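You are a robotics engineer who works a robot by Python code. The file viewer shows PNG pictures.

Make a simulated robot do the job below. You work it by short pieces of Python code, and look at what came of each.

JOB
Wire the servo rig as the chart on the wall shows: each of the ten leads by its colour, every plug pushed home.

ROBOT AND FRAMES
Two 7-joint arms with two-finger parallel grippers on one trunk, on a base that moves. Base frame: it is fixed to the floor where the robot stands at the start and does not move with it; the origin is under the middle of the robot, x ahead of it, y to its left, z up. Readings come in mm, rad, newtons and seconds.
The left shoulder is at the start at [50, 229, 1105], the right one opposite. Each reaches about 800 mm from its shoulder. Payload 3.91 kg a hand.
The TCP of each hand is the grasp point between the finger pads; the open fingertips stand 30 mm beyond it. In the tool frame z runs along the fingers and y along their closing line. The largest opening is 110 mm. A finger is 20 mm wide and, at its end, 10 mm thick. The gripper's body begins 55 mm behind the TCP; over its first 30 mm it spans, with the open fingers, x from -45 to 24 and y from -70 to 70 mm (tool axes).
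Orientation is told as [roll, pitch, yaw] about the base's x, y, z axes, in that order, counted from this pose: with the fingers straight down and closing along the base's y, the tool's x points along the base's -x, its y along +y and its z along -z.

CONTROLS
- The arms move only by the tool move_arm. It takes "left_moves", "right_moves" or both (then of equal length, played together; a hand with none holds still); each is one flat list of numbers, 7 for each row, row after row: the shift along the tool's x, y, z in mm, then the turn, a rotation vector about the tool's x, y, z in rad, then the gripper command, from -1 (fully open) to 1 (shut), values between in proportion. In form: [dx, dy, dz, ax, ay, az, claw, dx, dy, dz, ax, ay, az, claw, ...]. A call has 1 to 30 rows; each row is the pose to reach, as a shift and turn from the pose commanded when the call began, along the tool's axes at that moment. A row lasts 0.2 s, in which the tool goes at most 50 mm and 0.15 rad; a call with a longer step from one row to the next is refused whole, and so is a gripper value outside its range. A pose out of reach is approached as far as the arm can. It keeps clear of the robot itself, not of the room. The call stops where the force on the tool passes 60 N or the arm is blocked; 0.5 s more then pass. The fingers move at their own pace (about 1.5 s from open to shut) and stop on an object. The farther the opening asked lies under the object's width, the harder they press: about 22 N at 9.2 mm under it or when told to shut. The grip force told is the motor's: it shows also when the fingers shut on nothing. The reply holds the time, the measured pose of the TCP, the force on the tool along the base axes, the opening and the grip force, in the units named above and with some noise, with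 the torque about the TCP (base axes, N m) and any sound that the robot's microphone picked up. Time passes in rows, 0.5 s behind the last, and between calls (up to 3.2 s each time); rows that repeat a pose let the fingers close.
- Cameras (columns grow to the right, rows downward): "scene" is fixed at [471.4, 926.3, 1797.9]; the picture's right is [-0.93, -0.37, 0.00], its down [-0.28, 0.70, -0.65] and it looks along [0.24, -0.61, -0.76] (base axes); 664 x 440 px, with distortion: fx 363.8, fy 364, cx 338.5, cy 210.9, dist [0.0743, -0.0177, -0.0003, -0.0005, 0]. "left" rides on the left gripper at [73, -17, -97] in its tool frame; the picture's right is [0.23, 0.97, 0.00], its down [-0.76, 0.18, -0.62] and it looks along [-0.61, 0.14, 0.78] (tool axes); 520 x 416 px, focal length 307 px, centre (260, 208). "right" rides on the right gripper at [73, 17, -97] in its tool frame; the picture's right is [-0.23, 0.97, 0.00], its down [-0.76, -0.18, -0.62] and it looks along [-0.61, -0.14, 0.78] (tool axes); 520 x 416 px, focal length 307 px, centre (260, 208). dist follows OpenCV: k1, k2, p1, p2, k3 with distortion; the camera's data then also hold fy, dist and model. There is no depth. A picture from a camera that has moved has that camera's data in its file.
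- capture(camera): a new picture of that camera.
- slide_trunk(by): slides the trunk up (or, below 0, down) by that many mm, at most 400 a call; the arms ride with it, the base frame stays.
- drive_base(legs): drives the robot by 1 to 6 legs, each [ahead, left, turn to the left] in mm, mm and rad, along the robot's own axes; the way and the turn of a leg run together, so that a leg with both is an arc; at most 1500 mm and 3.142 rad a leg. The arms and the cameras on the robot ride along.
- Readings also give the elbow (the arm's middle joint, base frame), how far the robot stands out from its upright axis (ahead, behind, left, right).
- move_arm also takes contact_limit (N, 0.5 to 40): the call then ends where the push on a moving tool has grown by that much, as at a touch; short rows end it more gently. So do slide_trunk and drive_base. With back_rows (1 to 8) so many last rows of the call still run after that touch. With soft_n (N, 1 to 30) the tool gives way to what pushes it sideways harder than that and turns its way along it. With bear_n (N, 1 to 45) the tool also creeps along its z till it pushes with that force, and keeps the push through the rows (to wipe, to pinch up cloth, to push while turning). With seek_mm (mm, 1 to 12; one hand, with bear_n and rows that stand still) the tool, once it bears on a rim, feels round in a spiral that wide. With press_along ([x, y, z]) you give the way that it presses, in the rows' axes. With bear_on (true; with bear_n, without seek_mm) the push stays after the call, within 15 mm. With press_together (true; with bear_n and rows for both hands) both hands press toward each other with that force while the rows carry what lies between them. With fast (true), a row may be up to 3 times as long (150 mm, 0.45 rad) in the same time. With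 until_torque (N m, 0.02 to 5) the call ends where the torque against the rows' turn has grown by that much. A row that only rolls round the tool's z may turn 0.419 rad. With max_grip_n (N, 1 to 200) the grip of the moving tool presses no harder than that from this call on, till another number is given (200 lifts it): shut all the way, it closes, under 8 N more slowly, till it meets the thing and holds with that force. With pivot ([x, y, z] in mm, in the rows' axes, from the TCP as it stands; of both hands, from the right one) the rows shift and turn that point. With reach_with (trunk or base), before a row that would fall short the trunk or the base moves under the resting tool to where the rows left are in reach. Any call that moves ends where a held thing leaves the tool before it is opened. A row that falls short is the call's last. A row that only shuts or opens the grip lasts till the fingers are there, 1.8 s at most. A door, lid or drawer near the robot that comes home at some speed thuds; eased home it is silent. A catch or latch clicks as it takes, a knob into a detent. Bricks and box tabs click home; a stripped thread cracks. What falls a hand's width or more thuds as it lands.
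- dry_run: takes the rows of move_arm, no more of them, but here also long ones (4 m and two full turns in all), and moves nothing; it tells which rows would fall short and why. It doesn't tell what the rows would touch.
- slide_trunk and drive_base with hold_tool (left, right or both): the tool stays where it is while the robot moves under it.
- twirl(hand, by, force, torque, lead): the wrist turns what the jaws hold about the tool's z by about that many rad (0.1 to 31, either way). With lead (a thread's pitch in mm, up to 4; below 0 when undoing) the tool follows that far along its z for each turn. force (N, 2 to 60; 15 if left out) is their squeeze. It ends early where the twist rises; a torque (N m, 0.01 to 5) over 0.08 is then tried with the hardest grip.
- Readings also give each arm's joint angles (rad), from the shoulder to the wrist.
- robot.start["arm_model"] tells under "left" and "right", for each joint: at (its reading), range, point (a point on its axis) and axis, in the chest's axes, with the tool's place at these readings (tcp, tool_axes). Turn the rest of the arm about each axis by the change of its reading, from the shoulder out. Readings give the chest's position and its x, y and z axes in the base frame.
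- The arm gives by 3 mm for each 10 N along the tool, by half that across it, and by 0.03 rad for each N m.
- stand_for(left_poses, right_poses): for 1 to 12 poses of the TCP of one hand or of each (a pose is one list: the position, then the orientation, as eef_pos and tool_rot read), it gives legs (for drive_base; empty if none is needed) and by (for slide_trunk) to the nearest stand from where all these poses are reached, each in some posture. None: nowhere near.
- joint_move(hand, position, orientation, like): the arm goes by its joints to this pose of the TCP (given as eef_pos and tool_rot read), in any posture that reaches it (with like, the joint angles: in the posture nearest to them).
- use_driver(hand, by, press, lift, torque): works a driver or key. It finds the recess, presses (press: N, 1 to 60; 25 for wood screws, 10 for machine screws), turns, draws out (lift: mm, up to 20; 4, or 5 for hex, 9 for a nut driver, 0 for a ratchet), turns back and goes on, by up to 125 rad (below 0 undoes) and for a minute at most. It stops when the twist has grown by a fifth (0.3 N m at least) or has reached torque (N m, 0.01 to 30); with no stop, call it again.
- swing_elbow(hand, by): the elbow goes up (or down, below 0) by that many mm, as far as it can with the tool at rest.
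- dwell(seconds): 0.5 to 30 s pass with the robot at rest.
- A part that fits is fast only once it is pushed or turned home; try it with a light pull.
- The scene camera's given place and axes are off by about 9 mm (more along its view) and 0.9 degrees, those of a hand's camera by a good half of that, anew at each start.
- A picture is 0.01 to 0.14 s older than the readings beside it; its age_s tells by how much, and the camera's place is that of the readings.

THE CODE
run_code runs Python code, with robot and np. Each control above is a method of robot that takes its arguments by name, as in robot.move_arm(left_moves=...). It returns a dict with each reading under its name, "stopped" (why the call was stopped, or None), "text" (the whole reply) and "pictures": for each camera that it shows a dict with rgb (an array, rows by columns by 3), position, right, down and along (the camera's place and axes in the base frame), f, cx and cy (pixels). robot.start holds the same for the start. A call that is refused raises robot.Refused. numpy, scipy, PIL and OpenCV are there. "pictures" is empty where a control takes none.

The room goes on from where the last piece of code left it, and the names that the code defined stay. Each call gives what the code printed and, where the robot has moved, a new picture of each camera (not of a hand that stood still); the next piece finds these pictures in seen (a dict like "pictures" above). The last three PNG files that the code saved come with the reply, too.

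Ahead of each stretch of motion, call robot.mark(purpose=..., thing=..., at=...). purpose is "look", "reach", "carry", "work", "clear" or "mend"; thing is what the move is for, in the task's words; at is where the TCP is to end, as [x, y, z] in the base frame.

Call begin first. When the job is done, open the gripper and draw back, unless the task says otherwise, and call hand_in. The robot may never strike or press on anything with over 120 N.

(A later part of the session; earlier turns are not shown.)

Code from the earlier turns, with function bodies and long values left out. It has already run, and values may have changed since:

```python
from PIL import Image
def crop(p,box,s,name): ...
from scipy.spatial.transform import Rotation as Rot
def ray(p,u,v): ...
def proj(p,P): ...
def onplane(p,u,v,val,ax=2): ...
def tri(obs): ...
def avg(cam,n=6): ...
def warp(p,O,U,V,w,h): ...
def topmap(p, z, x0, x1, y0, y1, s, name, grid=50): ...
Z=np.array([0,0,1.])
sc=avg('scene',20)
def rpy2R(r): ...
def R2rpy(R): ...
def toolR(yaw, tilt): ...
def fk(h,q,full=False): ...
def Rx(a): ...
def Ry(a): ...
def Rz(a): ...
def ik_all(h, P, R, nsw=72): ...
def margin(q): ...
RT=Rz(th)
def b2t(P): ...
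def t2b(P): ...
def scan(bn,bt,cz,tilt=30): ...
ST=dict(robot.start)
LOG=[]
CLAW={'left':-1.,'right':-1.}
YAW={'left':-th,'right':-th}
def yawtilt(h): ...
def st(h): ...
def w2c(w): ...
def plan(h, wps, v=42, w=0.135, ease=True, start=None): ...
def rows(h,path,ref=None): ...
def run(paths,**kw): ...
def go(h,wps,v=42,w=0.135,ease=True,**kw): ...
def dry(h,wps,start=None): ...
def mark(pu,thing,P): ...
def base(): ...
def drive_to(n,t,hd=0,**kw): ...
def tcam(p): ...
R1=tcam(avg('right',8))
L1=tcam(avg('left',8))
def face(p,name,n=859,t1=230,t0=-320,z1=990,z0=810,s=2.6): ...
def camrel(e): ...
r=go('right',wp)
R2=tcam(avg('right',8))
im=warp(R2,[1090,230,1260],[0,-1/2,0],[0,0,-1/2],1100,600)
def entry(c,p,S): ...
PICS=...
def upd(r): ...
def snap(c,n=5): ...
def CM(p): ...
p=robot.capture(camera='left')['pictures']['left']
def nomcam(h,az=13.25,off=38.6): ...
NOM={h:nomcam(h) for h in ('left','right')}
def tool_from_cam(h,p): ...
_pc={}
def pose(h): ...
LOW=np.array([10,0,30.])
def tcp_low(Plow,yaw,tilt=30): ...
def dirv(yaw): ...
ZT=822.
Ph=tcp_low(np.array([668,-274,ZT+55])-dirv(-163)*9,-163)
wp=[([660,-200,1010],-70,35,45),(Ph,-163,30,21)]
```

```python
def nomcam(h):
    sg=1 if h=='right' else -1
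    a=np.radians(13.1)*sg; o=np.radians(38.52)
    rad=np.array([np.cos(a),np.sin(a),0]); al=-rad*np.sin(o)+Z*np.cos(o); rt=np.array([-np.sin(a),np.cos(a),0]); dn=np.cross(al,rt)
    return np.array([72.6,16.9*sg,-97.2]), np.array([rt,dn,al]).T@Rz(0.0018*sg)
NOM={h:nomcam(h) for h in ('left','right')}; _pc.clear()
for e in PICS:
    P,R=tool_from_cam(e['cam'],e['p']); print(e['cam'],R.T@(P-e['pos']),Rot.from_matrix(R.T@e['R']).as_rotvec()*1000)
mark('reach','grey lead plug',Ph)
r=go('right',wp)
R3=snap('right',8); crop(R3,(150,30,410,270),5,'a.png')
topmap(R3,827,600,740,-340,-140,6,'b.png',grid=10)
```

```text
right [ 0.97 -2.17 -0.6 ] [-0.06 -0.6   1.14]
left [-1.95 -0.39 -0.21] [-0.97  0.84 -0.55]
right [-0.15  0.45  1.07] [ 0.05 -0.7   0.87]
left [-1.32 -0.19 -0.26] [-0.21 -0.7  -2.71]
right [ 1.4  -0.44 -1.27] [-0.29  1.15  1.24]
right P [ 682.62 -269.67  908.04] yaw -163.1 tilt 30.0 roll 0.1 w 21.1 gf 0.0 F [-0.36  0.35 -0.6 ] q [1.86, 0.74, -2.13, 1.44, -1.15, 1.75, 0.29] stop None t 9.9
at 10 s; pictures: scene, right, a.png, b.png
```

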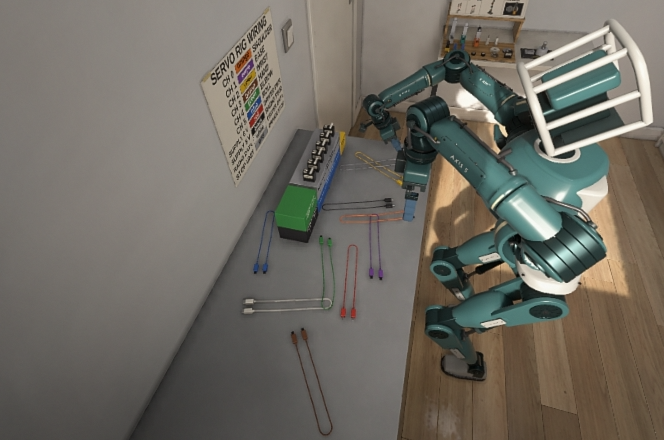

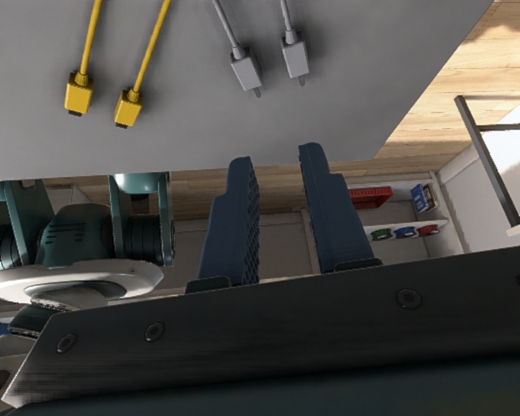

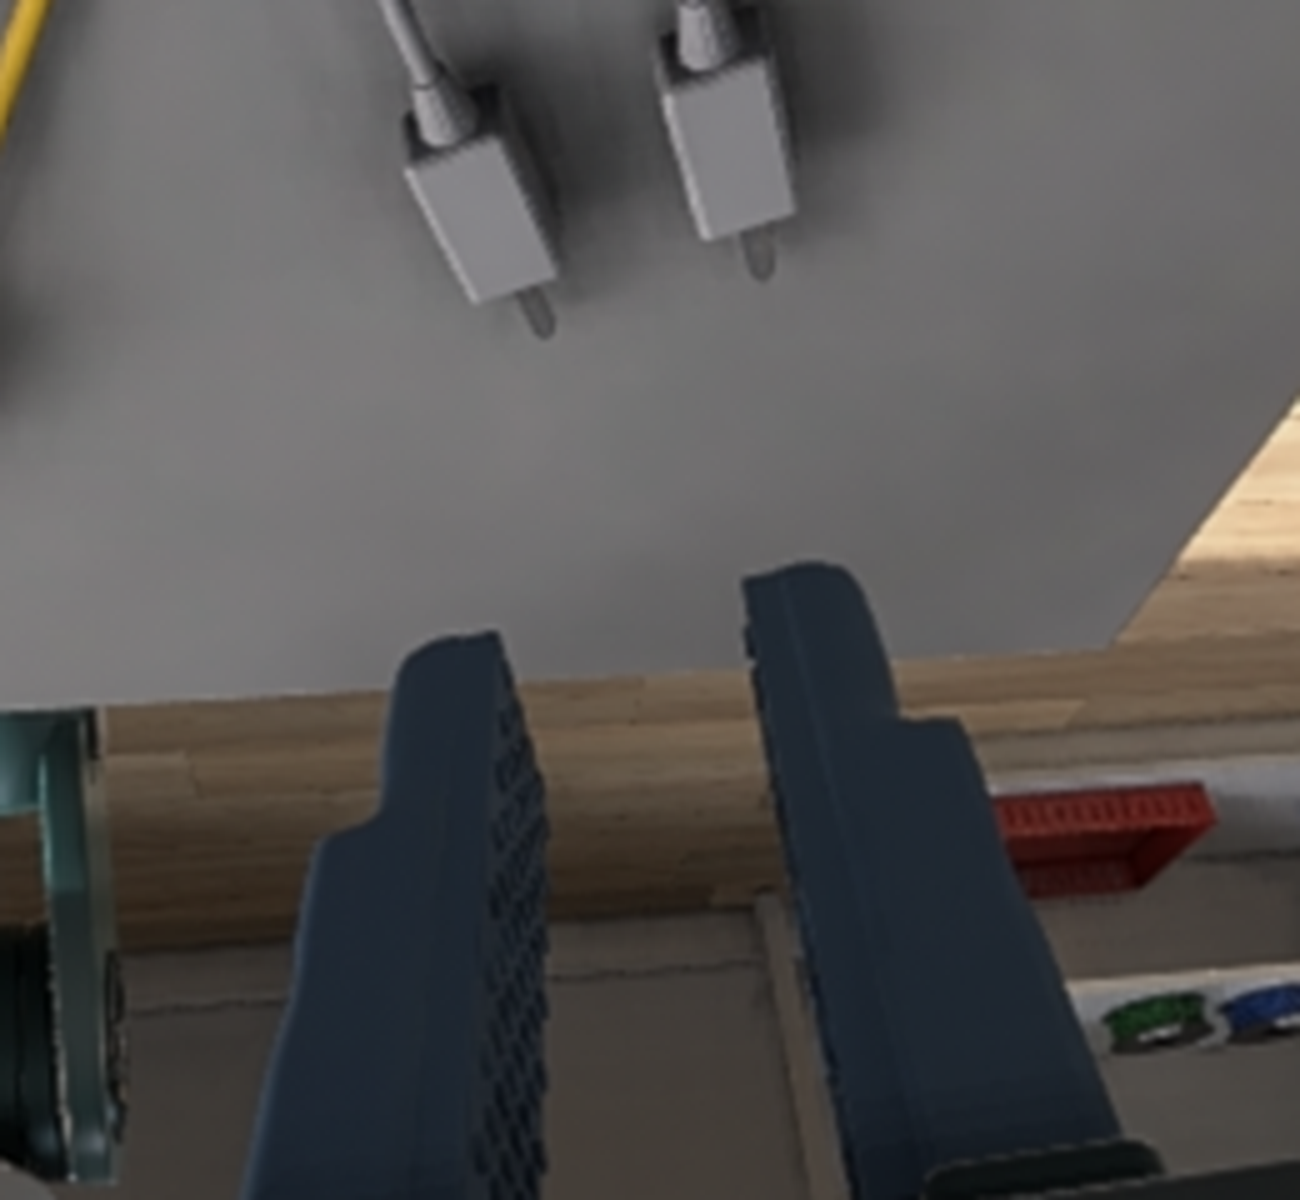

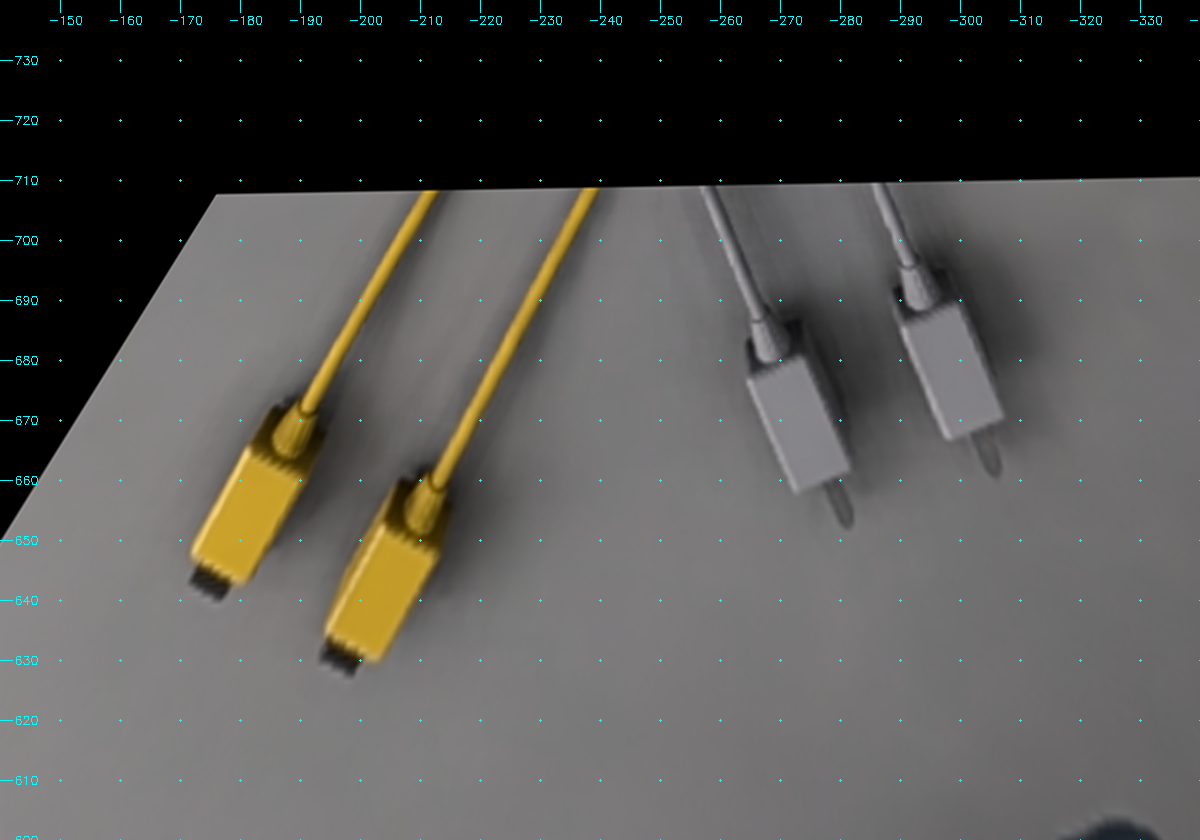

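```python
from scipy.optimize import least_squares
R0t,L0t=PICS[0]['p'],PICS[1]['p']; SC=tcam(sc)
OBS=[] # (camname, pic, pointname, u, v, sigma)
def ob(c,p,name,uv,sg=0.7): OBS.append((c,p,name,float(uv[0]),float(uv[1]),sg))
for n,(a,b) in dict(purple1=(338,578),purple2=(343,625),orange1=(748,715),orange2=(794,696),black1=(807,585),black2=(851,572),yellow1=(1013,618),yellow2=(1054,640),grey1=(1180,590),grey2=(1226,573),green1=(468,272),green2=(464,322)).items():
    ob('right',R1,n,proj(R1,[1000-b/1.7,450-a/1.7,830])[0])
for n,(a,b) in dict(purple1=(823,676),purple2=(826,724),black1=(1287,688),black2=(1332,672),green1=(950,372),green2=(949,420),red1=(576,592),red2=(584,638),brown1=(404,409),brown2=(431,448),blue1=(703,95),blue2=(716,143),white1=(473,151),white2=(517,135),RPWR=(1008,186),RDATA=(1123,185),V5=(982,282),V6=(1082,282)).items():
    ob('left',L1,n,proj(L1,[1050-b/1.7,740-a/1.7,830])[0])
for n,(a,b) in dict(brown1=(345,473),brown2=(369,497),white1=(373,287),white2=(403,269),blue1=(529,224),blue2=(541,256),green1=(735,398),green2=(738,433),red1=(485,588),red2=(495,621),purple1=(668,627),purple2=(677,660),orange1=(977,689),orange2=(1010,676),black1=(1007,593),black2=(1039,579),yellow1=(1161,599),yellow2=(1194,610),grey1=(1280,560),grey2=(1312,548)).items():
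    ob('scene',SC,n,proj(sc,[1120-b/1.2,900-a/1.2,830])[0])
for n,(a,b) in dict(yellow2=(312,393),yellow1=(365,397),orange2=(600,256),orange1=(660,226),black2=(558,382),black1=(607,357),grey2=(157,493),grey1=(201,469),purple2=(1222,158)).items(): ob('right',R0t,n,(200+a/4-.4,130+b/4-.4))
for n,(a,b) in dict(orange1=(203,144),black1=(145,274),black2=(92,285),purple2=(728,287),purple1=(725,336),red2=(995,395),red1=(988,436),green2=(552,542),green1=(548,578),brown2=(1093,562),brown1=(1108,592)).items(): ob('left',L0t,n,(100+a/4-.4,110+b/4-.4))
for n,(a,b) in dict(yellow1=(258,497),yellow2=(388,570),grey1=(798,408),grey2=(948,356)).items(): ob('right',R3,n,proj(R3,[740-b/6,-140-a/6,827])[0],1)
SOCK=['RPWR','RDATA','BASE','SHOULDER','ELBOW','WRIST','ROLL','HAND','V5','V6','PWR','DATA','STOP','CH0','CH1','CH2','CH3','CH4','CH5','OUT']
for n,(a,b) in zip(SOCK,[(204,161),(346,161),(522,160),(639,159),(757,158),(874,157),(990,157),(1107,156),(204,315),(345,315),(506,312),(583,312),(660,311),(738,311),(815,310),(892,310),(968,309),(1045,308),(1122,308),(1286,306)]):
    ob('right',R1,n,proj(R1,[859,230-a/2.6,990-b/2.6])[0],.4)
for n,(a,b) in dict(RDATA=(356,228),BASE=(540,227),SHOULDER=(662,226),ELBOW=(785,225),WRIST=(906,225),ROLL=(1028,224),HAND=(1149,223),CH2=(926,381),CH3=(1005,380),CH4=(1085,380),CH5=(1165,379),OUT=(1334,378)).items():
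    ob('right',R2,n,proj(R2,[877,230-a/2.6,990-b/2.6])[0],.4)
FOB=[('right',1,-1,109.9,161.9-.3,174.4-.3),('right',-1,-1,109.9,176.7-.3,206.7-.3),('right',1,1,109.9,398.9-.3,124.4-.3),('right',-1,1,109.9,397.4-.3,161.5-.3),
('right',1,-1,70.1,541/2.7-.3,99.7+180/2.7),('right',-1,-1,70.1,575/2.7-.3,99.7+262/2.7),('right',1,1,70.1,955/2.7-.3,99.7+94/2.7),('right',1,-1,21.1,149.6+498/5,29.6+632/5),('right',1,1,21.1,149.6+743/5,29.6+580/5),
('left',1,-1,110,328/2.4-.3,263/2.4-.3),('left',-1,-1,110,330/2.4-.3,352/2.4-.3),('left',1,1,110,925/2.4-.3,394/2.4-.3),('left',-1,1,110,882/2.4-.3,470/2.4-.3)]
def corr(p,e):
    q=dict(p); M=CM(p); q['position']=p['position']+M@e[:3]; M2=M@Rot.from_rotvec(e[3:6]/1000).as_matrix()
    q['right'],q['down'],q['along']=M2.T; return q
def toolcam(h,e):
    t,M=NOM[h]; return corr(dict(position=t,right=M[:,0],down=M[:,1],along=M[:,2],f=307.2,cx=260.,cy=208.),e)
def ba(verbose=True):
    global HE,PTS,GL
    names=sorted({o[2] for o in OBS}); ix={n:i for i,n in enumerate(names)}
    cams=['left','right','scene']
    def unpack(x):
        he={c:x[6*i:6*i+6] for i,c in enumerate(cams)}; g=x[18:26]; pts={}
        for n,i in ix.items():
            a,b=x[26+2*i:28+2*i]
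            if n in SOCK: pts[n]=np.array([g[1]+g[2]/1000*a,a,(g[3] if SOCK.index(n)<8 else g[4])+b*.15])
            elif n.startswith('F_'): pts[n]=np.array([g[1]+g[2]/1000*a,a,900+b])
            else: pts[n]=np.array([a,b,g[0]])
        return he,g,pts
    grp={}
    for o in OBS: grp.setdefault(id(o[1]),[]).append(o)
    def res(x):
        he,g,pts=unpack(x); r=[]
        for os in grp.values():
            q=corr(os[0][1],he[os[0][0]]); uv=proj(q,[pts[o[2]] for o in os])
            r+=list(((uv-np.array([o[3:5] for o in os]))/np.array([[o[5]] for o in os])).ravel())
        for h,sx,sy,w,u,v in FOB: r+=list((proj(toolcam(h,he[h]),[sx*g[5],sy*(w/2+g[7]),g[6]])[0]-[u,v])/.7)
        for c in cams: r+=list(he[c]/(np.array([3.5,3.5,3.5,6,6,6]) if c!='scene' else np.array([6,6,10,10,10,10])))
        r+=[(g[5]-10)/.5,(g[6]-30)/.5,g[7]/.4]+[x[27+2*ix[n]] for n in names if n in SOCK]
        return np.array(r)
    x0=np.zeros(26+2*len(names)); x0[18:26]=[820,880,0,900,840,10,30,0]
    for o in OBS:
        i=ix[o[2]]
        if o[2] in SOCK or o[2].startswith('F_'):
            P=onplane(o[1],o[3],o[4],880,0); x0[26+2*i]=P[1]; x0[27+2*i]=0 if o[2] in SOCK else P[2]-900
        else: x0[26+2*i:28+2*i]=onplane(o[1],o[3],o[4],820)[:2]
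    s=least_squares(res,x0,loss='soft_l1'); HE,GL,PTS=unpack(s.x); sd=np.sqrt(np.diag(np.linalg.pinv(s.jac.T@s.jac)))
    if verbose:
        for i,c in enumerate(cams): print(c,HE[c],'+-',sd[6*i:6*i+6])
        print('g',GL,'+-',sd[18:26],'rms',np.sqrt(np.mean(s.fun**2)))
    return s
s=ba()
for n in PTS: print(n,PTS[n],end='; ')
print(s.fun[2*len(OBS):2*len(OBS)+2*len(FOB)])
```

```text
left [ 0.29  2.85  4.56 -1.39 -9.24 -6.05] +- [0.36 0.5  0.57 1.83 1.74 1.92]
right [-7.61 -1.1  -2.88  2.08 -5.69  0.15] +- [0.24 0.5  0.47 2.01 0.95 1.03]
scene [ -1.62  -1.41   3.76   0.63 -21.51   4.66] +- [5.28 4.9  3.66 3.85 4.14 3.38]
g [807.25 897.75  -8.04 888.77 823.71   9.41  29.83   1.23] +- [0.81 1.26 2.37 0.58 0.79 0.14 0.49 0.19] rms 0.5690181347732356
BASE [897.58  21.7  888.77]; CH0 [898.32 -70.89 823.71]; CH1 [ 898.59 -103.91  823.71]; CH2 [ 898.85 -137.18  823.72]; CH3 [ 899.12 -169.94  823.73]; CH4 [ 899.38 -203.19  823.71]; CH5 [ 899.65 -236.5   823.72]; DATA [897.79  -4.62 823.71]; ELBOW [898.38 -78.95 888.79]; HAND [ 899.6  -229.78  888.77]; OUT [ 900.22 -307.26  823.7 ]; PWR [897.52  28.23 823.71]; RDATA [896.97  96.82 888.78]; ROLL [ 899.19 -179.4   888.76]; RPWR [896.49 156.82 888.78]; SHOULDER [897.98 -28.33 888.78]; STOP [898.05 -37.52 823.71]; V5 [896.49 156.6  823.71]; V6 [896.97  96.74 823.7 ]; WRIST [ 898.79 -128.99  888.76]; black1 [659.12 -35.71 807.25]; black2 [668.3  -63.15 807.25]; blue1 [1022.8   325.63  807.25]; blue2 [993.78 318.06 807.25]; brown1 [828.38 508.27 807.25]; brown2 [804.69 491.26 807.25]; green1 [853.3  172.82 807.25]; green2 [822.9  174.25 807.25]; grey1 [ 657.25 -266.91  807.25]; grey2 [ 666.96 -295.67  807.25]; orange1 [582.24   1.22 807.25]; orange2 [591.4  -28.04 807.25]; purple1 [665.1  252.74 807.25]; purple2 [636.06 249.89 807.25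]; red1 [716.34 403.   807.25]; red2 [687.98 398.31 807.25]; white1 [985.75 465.66 807.25]; white2 [996.93 438.81 807.25]; yellow1 [ 640.03 -163.65  807.25]; yellow2 [ 626.37 -188.74  807.25]; [ 0.07  0.62  0.51 -3.44  0.25  0.54  0.06 -0.08 -0.36  0.15 -0.26  0.45 -1.08 -0.43 -0.41  0.16  0.39  0.07  0.38 -0.8   0.24  2.85 -0.36 -0.19 -0.16 -0.11]
at 10 s; pictures: none, as the robot has not moved
```

```python
def C(h,p): return corr(p,HE[h])
r3=C('right',R3)
topmap(r3,812,610,700,-320,-240,12,'a.png',grid=10)
topmap(r3,812,600,680,-220,-140,12,'b.png',grid=10)
face(C('right',R2),'c.png',n=899,t1=-120,t0=-350,z1=910,z0=790,s=6)
```

```text
at 10 s; pictures: a.png, b.png, c.png
```

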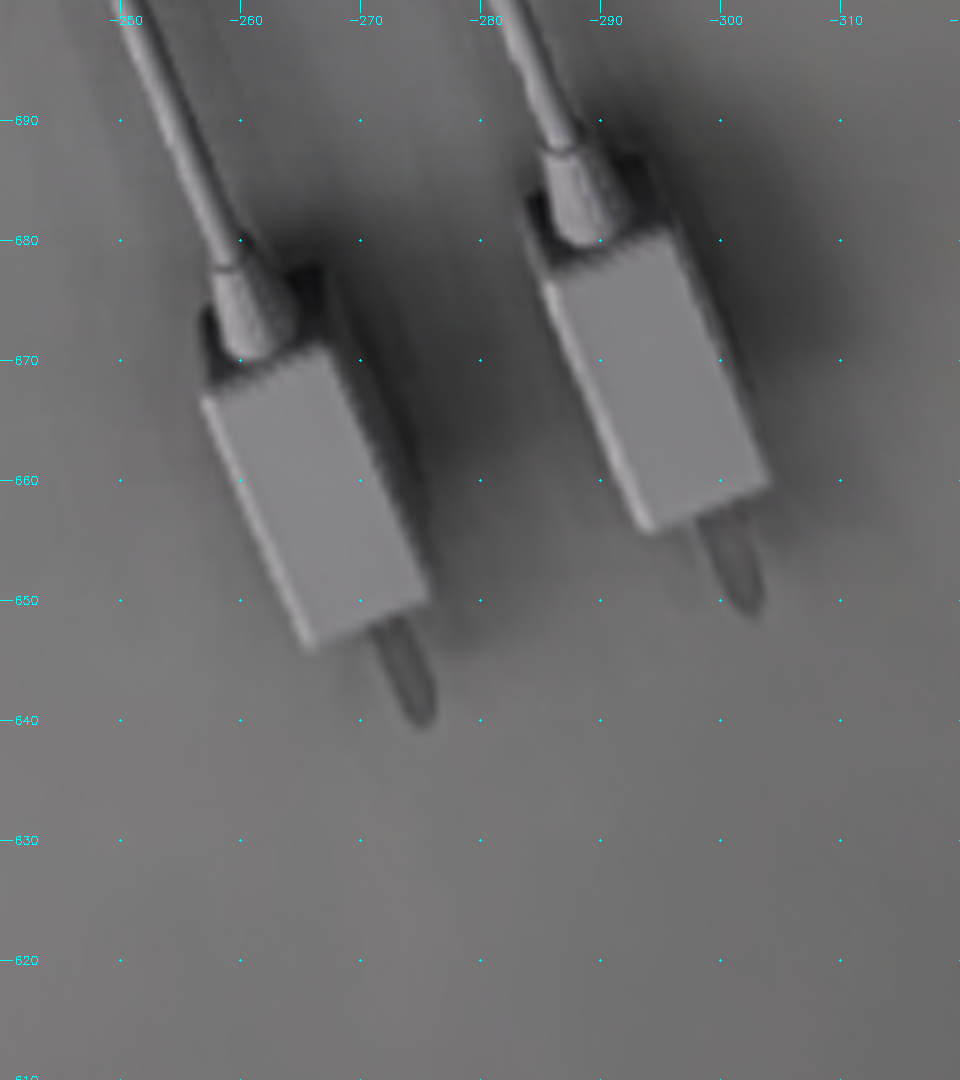

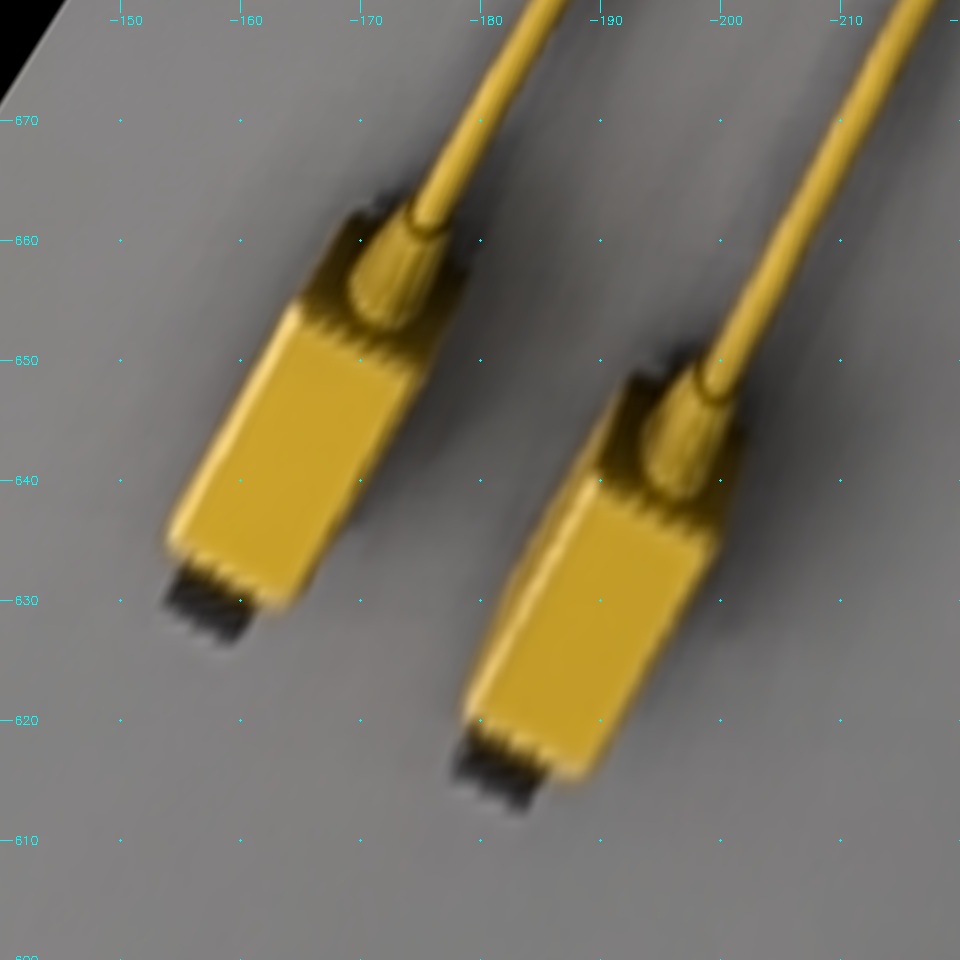

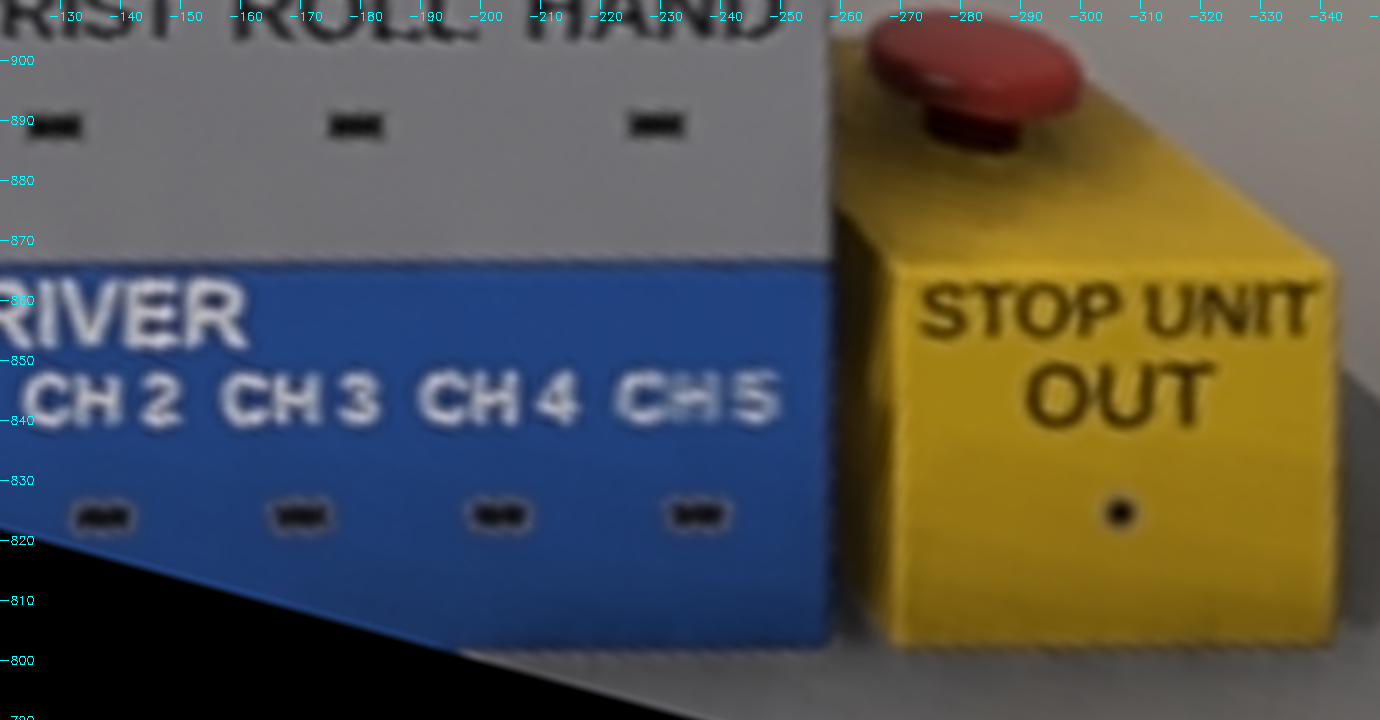

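```python
ZT=801.7; BACK=9.5
Cg=np.array([667.3,-294.8,0]); yw=-158
low=Cg-dirv(yw)*BACK
mark('reach','grey lead plug',tcp_low(low+Z*(ZT+.5),yw))
r=go('right',[(tcp_low(low+Z*(ZT+22),yw),yw,30,20),(tcp_low(low+Z*(ZT+6),yw),yw,30,20)],v=25)
R4=snap('right',5); crop(R4,(190,60,370,220),6,'a.png')
def lowpt(h): P,R=pose(h); return P+R@LOW
print(lowpt('right'))
topmap(C('right',R4),810.5,620,710,-330,-250,12,'b.png',grid=10)
```

```text
right P [ 681.14 -287.33  838.12] yaw -157.8 tilt 30.1 roll -0.2 w 20.7 gf 0.0 F [0.25 0.37 1.1 ] q [1.72, 0.74, -2.16, 1.4, -1.26, 1.63, 0.18] stop None t 11.3
[ 675.2  -289.65  807.15]
at 11 s; pictures: scene, right, a.png, b.png
```

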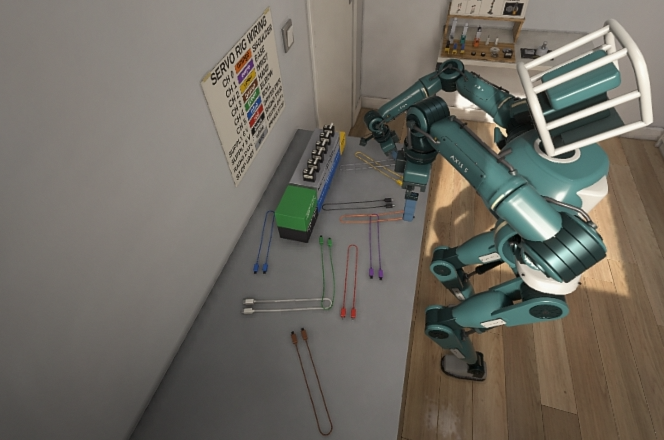

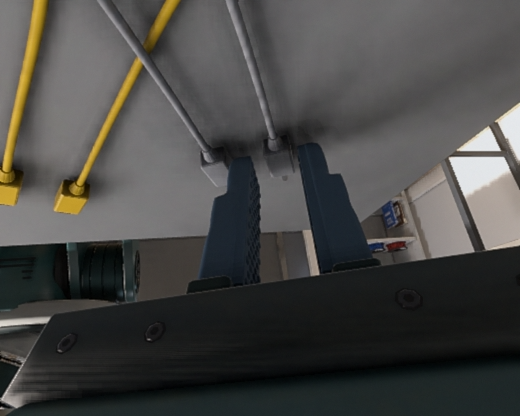

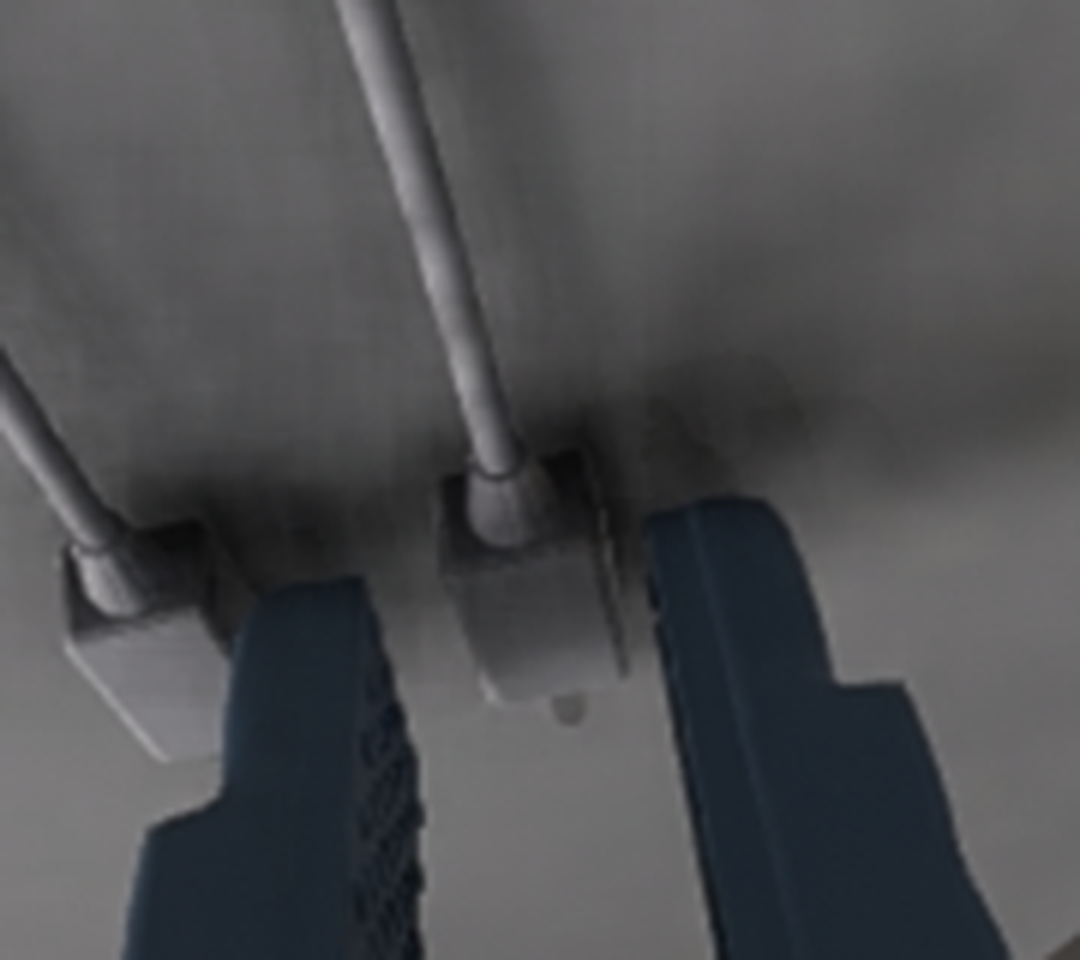

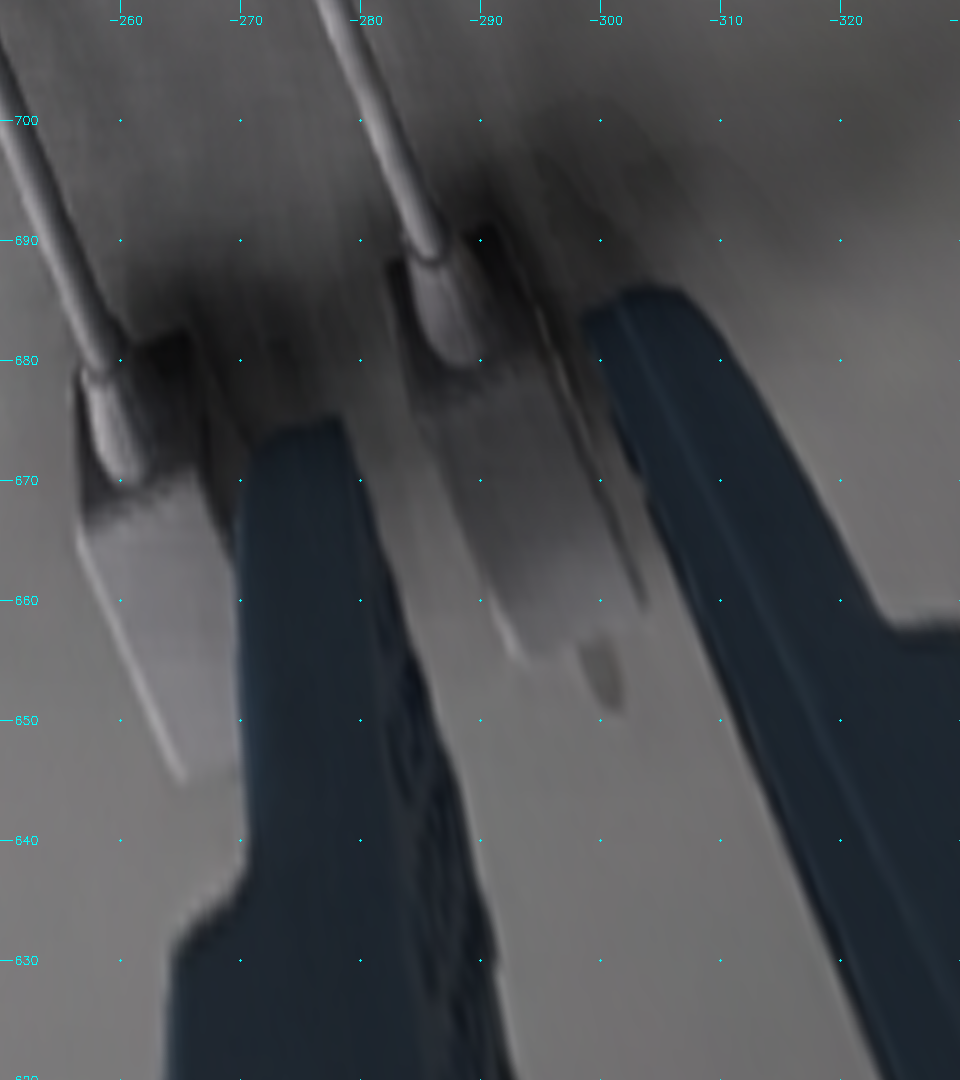

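```python
Cg=np.array([667.5,-294.3,0]); low=Cg-dirv(yw)*BACK
r=go('right',[(tcp_low(low+Z*(ZT-2),yw),yw,30,20)],v=1.5,ease=False,contact_limit=2)
print(r['text']); print(lowpt('right'),low)
```

```text
right P [ 683.32 -289.72  831.41] yaw -158.0 tilt 30.1 roll -0.0 w 20.7 gf 0.0 F [-0.48  0.16 -0.5 ] q [1.72, 0.72, -2.19, 1.38, -1.25, 1.6, 0.16] stop None t 13.1
time_s: 13.1
left_eef_pos: [546.5, 346.8, 1215.7]
left_tool_rot: [0.001, -0.002, 0.132]
left_ft_force: [-0.7, 0.9, 0.0]
left_moment: [-0.06, 0.01, -0.02]
left_gripper_width: 110.0
left_grip_force: 0.0
left_joint angles: [-0.234, 2.426, 0.819, 1.758, 2.48, -1.737, 0.738]
left_elbow: [299.6, 505.1, 1342.6]
right_eef_pos: [714.1, -199.6, 830.0]
right_tool_rot: [-0.001, -0.524, -2.625]
right_ft_force: [-0.5, 0.1, -0.5]
right_moment: [-0.02, 0.02, 0.03]
right_gripper_width: 20.7
right_grip_force: 0.0
right_joint angles: [1.716, 0.723, -2.187, 1.382, -1.251, 1.604, 0.164]
right_elbow: [578.2, -312.6, 1130.5]
right joints allow a turn about the tool's z of: [2.793, -3.142]
trunk travel left (down, up): [-325.0, 178.0]
robot x, y, heading: [236.5, 71.6, 0.126]
stands out: [586.0, 295.0, 496.0, 495.0]
chest position: [234.6, 71.8, 1106.8]
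chest axes: [[0.9916, 0.1295, 0.0001], [-0.1295, 0.9916, 0.0], [-0.0001, 0.0, 1.0]]
[ 677.39 -292.09  800.44] [ 676.31 -290.74    0.  ]
at 13 s; pictures: scene, right
```

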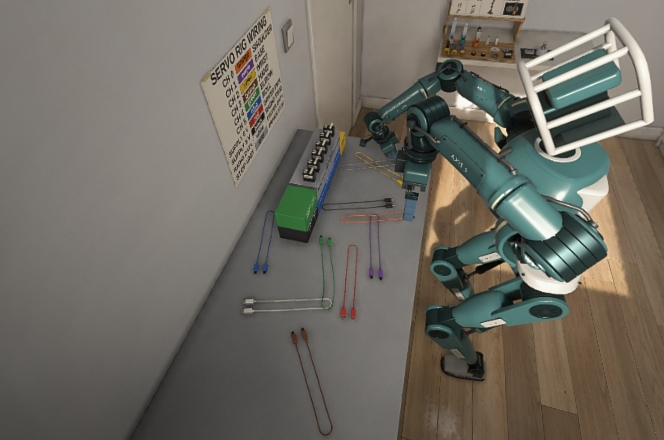

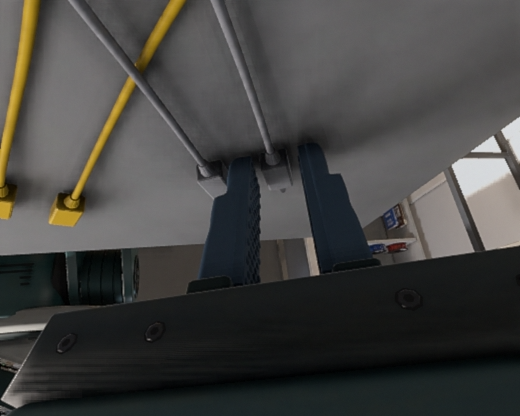

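```python
CMD={'left':pose('left'),'right':pose('right')}
meas=pose
def pose(h): return CMD[h]
def sync(h): CMD[h]=meas(h)
def run(paths,**kw):
    n=max(len(p) for p in paths.values())
    paths={h:p+[p[-1]]*(n-len(p)) for h,p in paths.items()}
    k=int(np.ceil(n/30)); m=int(np.ceil(n/k))
    for i in range(0,n,m):
        a={h+'_moves':rows(h,p[i:i+m],CMD[h]) for h,p in paths.items()}
        r=upd(robot.move_arm(**a,**kw))
        for h,p in paths.items():
            CLAW[h]=p[i:i+m][-1][2]; CMD[h]=p[i:i+m][-1][:2]
            for _,R,_ in p[i:i+m]:
                y=np.arctan2(-R[0,1],R[1,1]); YAW[h]=y+2*np.pi*np.round((YAW[h]-y)/(2*np.pi))
        if r['stopped'] or 'bear_n' in kw or 'soft_n' in kw:
            for h in paths: sync(h)
        if r['stopped']: print('STOPPED',r['stopped']); break
    extra=[l for l in r['text'].split('\n') if not l.startswith(('time_s','left_','right_','trunk tr','robot x','stands out','chest ','right joints allow','left joints allow'))]
    if extra: print('   >>',extra)
    return r
def st(h):
    P,R=meas(h); y=np.arctan2(-R[0,1],R[1,1]); y+=2*np.pi*np.round((YAW[h]-y)/(2*np.pi)); zz=Rz(-y)@R[:,2]; t=np.arctan2(zz[0],-zz[2])
    print(h,'low',P+R@LOW,'err',P-CMD[h][0],'yaw %.1f tilt %.1f roll %.1f'%(np.degrees(y),np.degrees(t),np.degrees(np.arcsin(R[2,1]))),'w',ST[h+'_gripper_width'],'gf',ST[h+'_grip_force'],'F',(RT.T@np.array(ST[h+'_ft_force'])).round(1),'q',np.round(ST[h+'_joint angles'],2).tolist(),'t',ST['time_s'])
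def lowpt(h): P,R=meas(h); return P+R@LOW
r=go('right',[(tcp_low(low+Z*797.0,yw),yw,30,20)],v=0.8,ease=False,contact_limit=2)
R5=snap('right',5); crop(R5,(190,90,370,220),6,'a.png')
```

```text
STOPPED stopped in row 1 (right hand): the force on the tool changed by as much as was asked; the commanded pose now lies on the row's line, as far along as the tool got
   >> ["stopped in row 1 (right hand): the force on the tool changed by as much as was asked; the commanded pose now lies on the row's line, as far along as the tool got"]
right low [ 677.37 -292.06  800.21] err [0. 0. 0.] yaw -157.9 tilt 30.1 roll -0.0 w 20.7 gf 0.2 F [-0.2 -0.1 -0.5] q [1.72, 0.72, -2.19, 1.38, -1.25, 1.6, 0.16] t 13.8
at 14 s; pictures: scene, a.png
```

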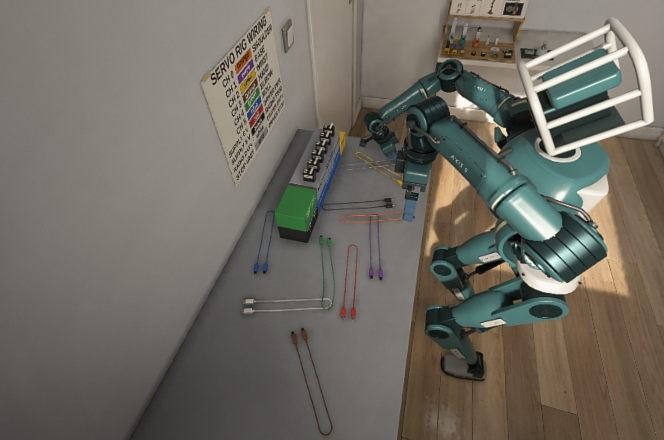

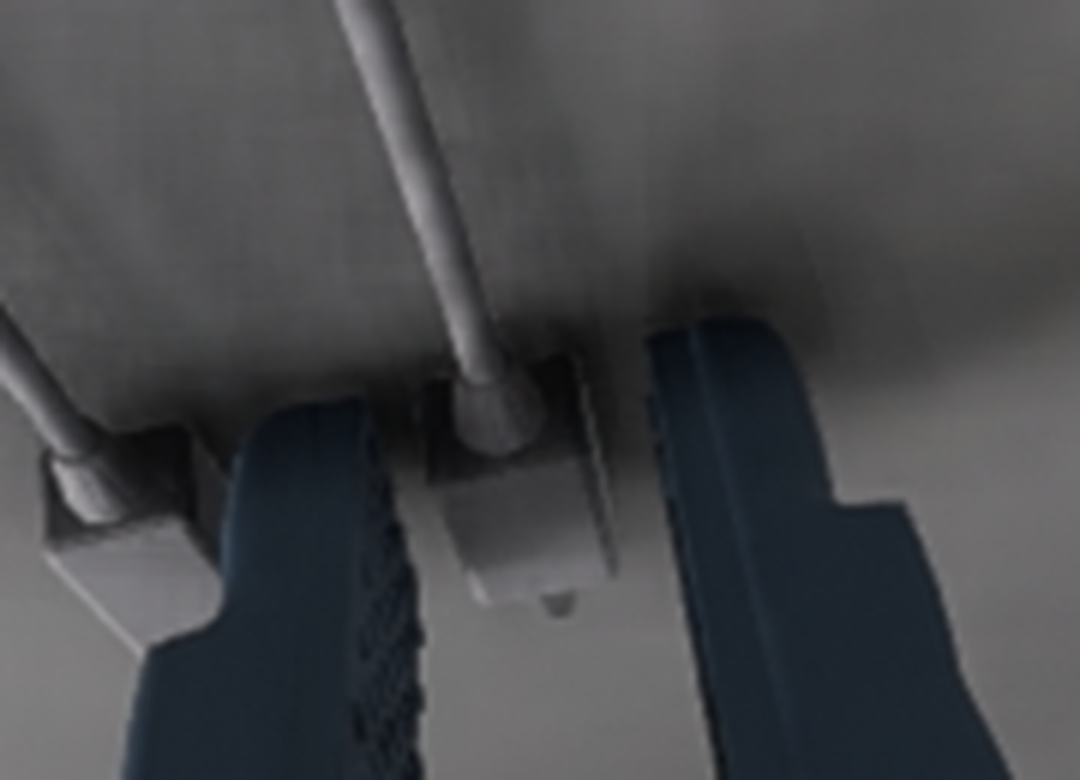

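```python
ZG=800.5; RY=0.45
def grip(h,wd,**kw):
    P,R=CMD[h]; r=run({h:[(P,R,w2c(wd))]},**kw); return r
l0=lowpt('right')
r=go('right',[(tcp_low([l0[0],l0[1],ZG],yw),yw,30,0)]*1,ease=False)
r=grip('right',0); st('right')
R6=snap('right',5); crop(R6,(220,120,340,220),8,'a.png')
```

```text
right low [ 677.4  -291.98  800.19] err [ 0.09  0.1  -0.32] yaw -157.9 tilt 30.1 roll -0.0 w 11.8 gf 21.9 F [0.7 0.5 0.1] q [1.72, 0.72, -2.19, 1.38, -1.25, 1.6, 0.16] t 14.3
right low [ 677.39 -291.98  800.2 ] err [ 0.09  0.1  -0.32] yaw -157.9 tilt 30.1 roll -0.0 w 11.7 gf 22.0 F [-1.2 -0.8 -0.2] q [1.72, 0.72, -2.19, 1.38, -1.25, 1.6, 0.16] t 14.6
at 15 s; pictures: scene, right, a.png
```

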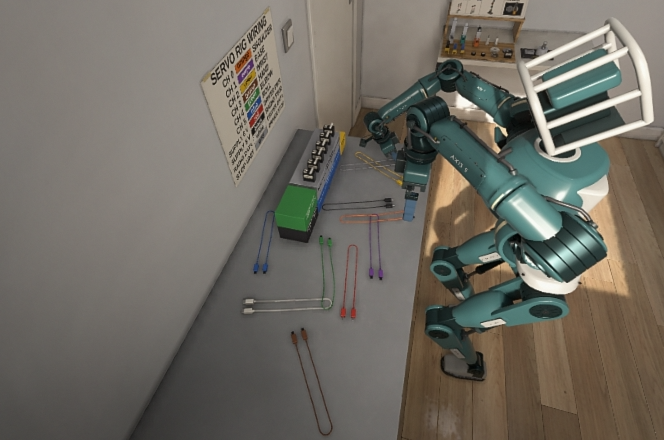

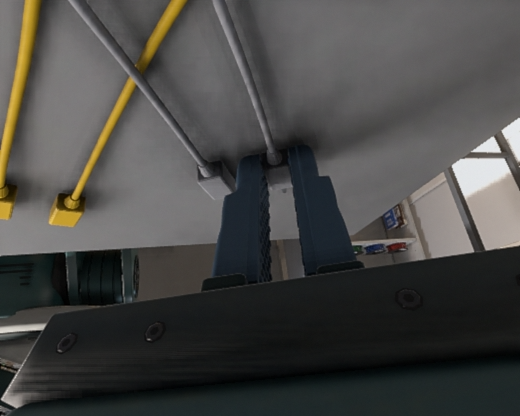

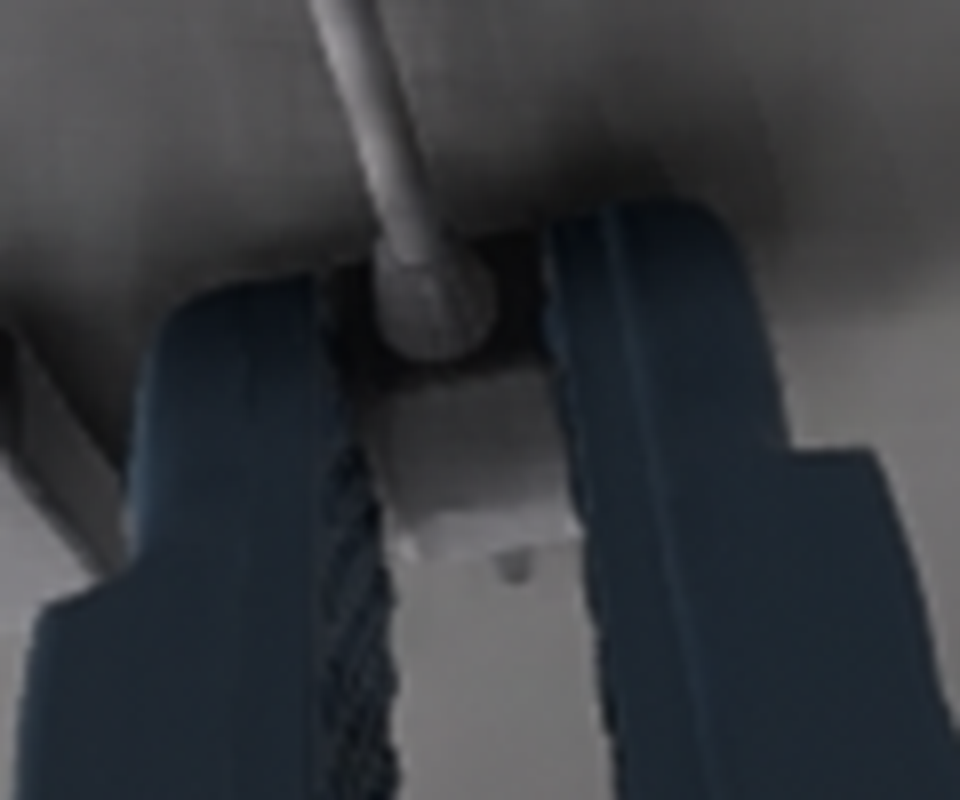

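```python
l0=lowpt('right'); S=PTS['OUT']
pre=np.array([S[0]-12-36,-306.8,800.2+17.5])
wp=[(tcp_low(l0+[2,0,22],-155),-155,30),(tcp_low([745,-305,850],-75),-75,30),(tcp_low(pre+[-25,0,6],RY-3),RY-3,30),(tcp_low(pre,RY),RY,30)]
dry('right',wp)
mark('carry','grey lead plug to STOP UNIT OUT',wp[-1][0])
r=go('right',wp)
R7=snap('right',6); crop(R7,(220,120,340,240),8,'a.png')
face(C('right',R7),'b.png',n=900,t1=-180,t0=-360,z1=870,z0=790,s=8)
```

```text
every row is in reach
right low [ 850.78 -306.92  817.56] err [-1.62 -0.3  -0.18] yaw 0.4 tilt 30.3 roll 0.3 w 11.8 gf 21.6 F [ 0.3 -0.4 -1.1] q [1.72, 0.91, -2.1, 1.46, -1.78, 0.73, -2.44] t 19.5
at 19 s; pictures: scene, right, a.png, b.png
```

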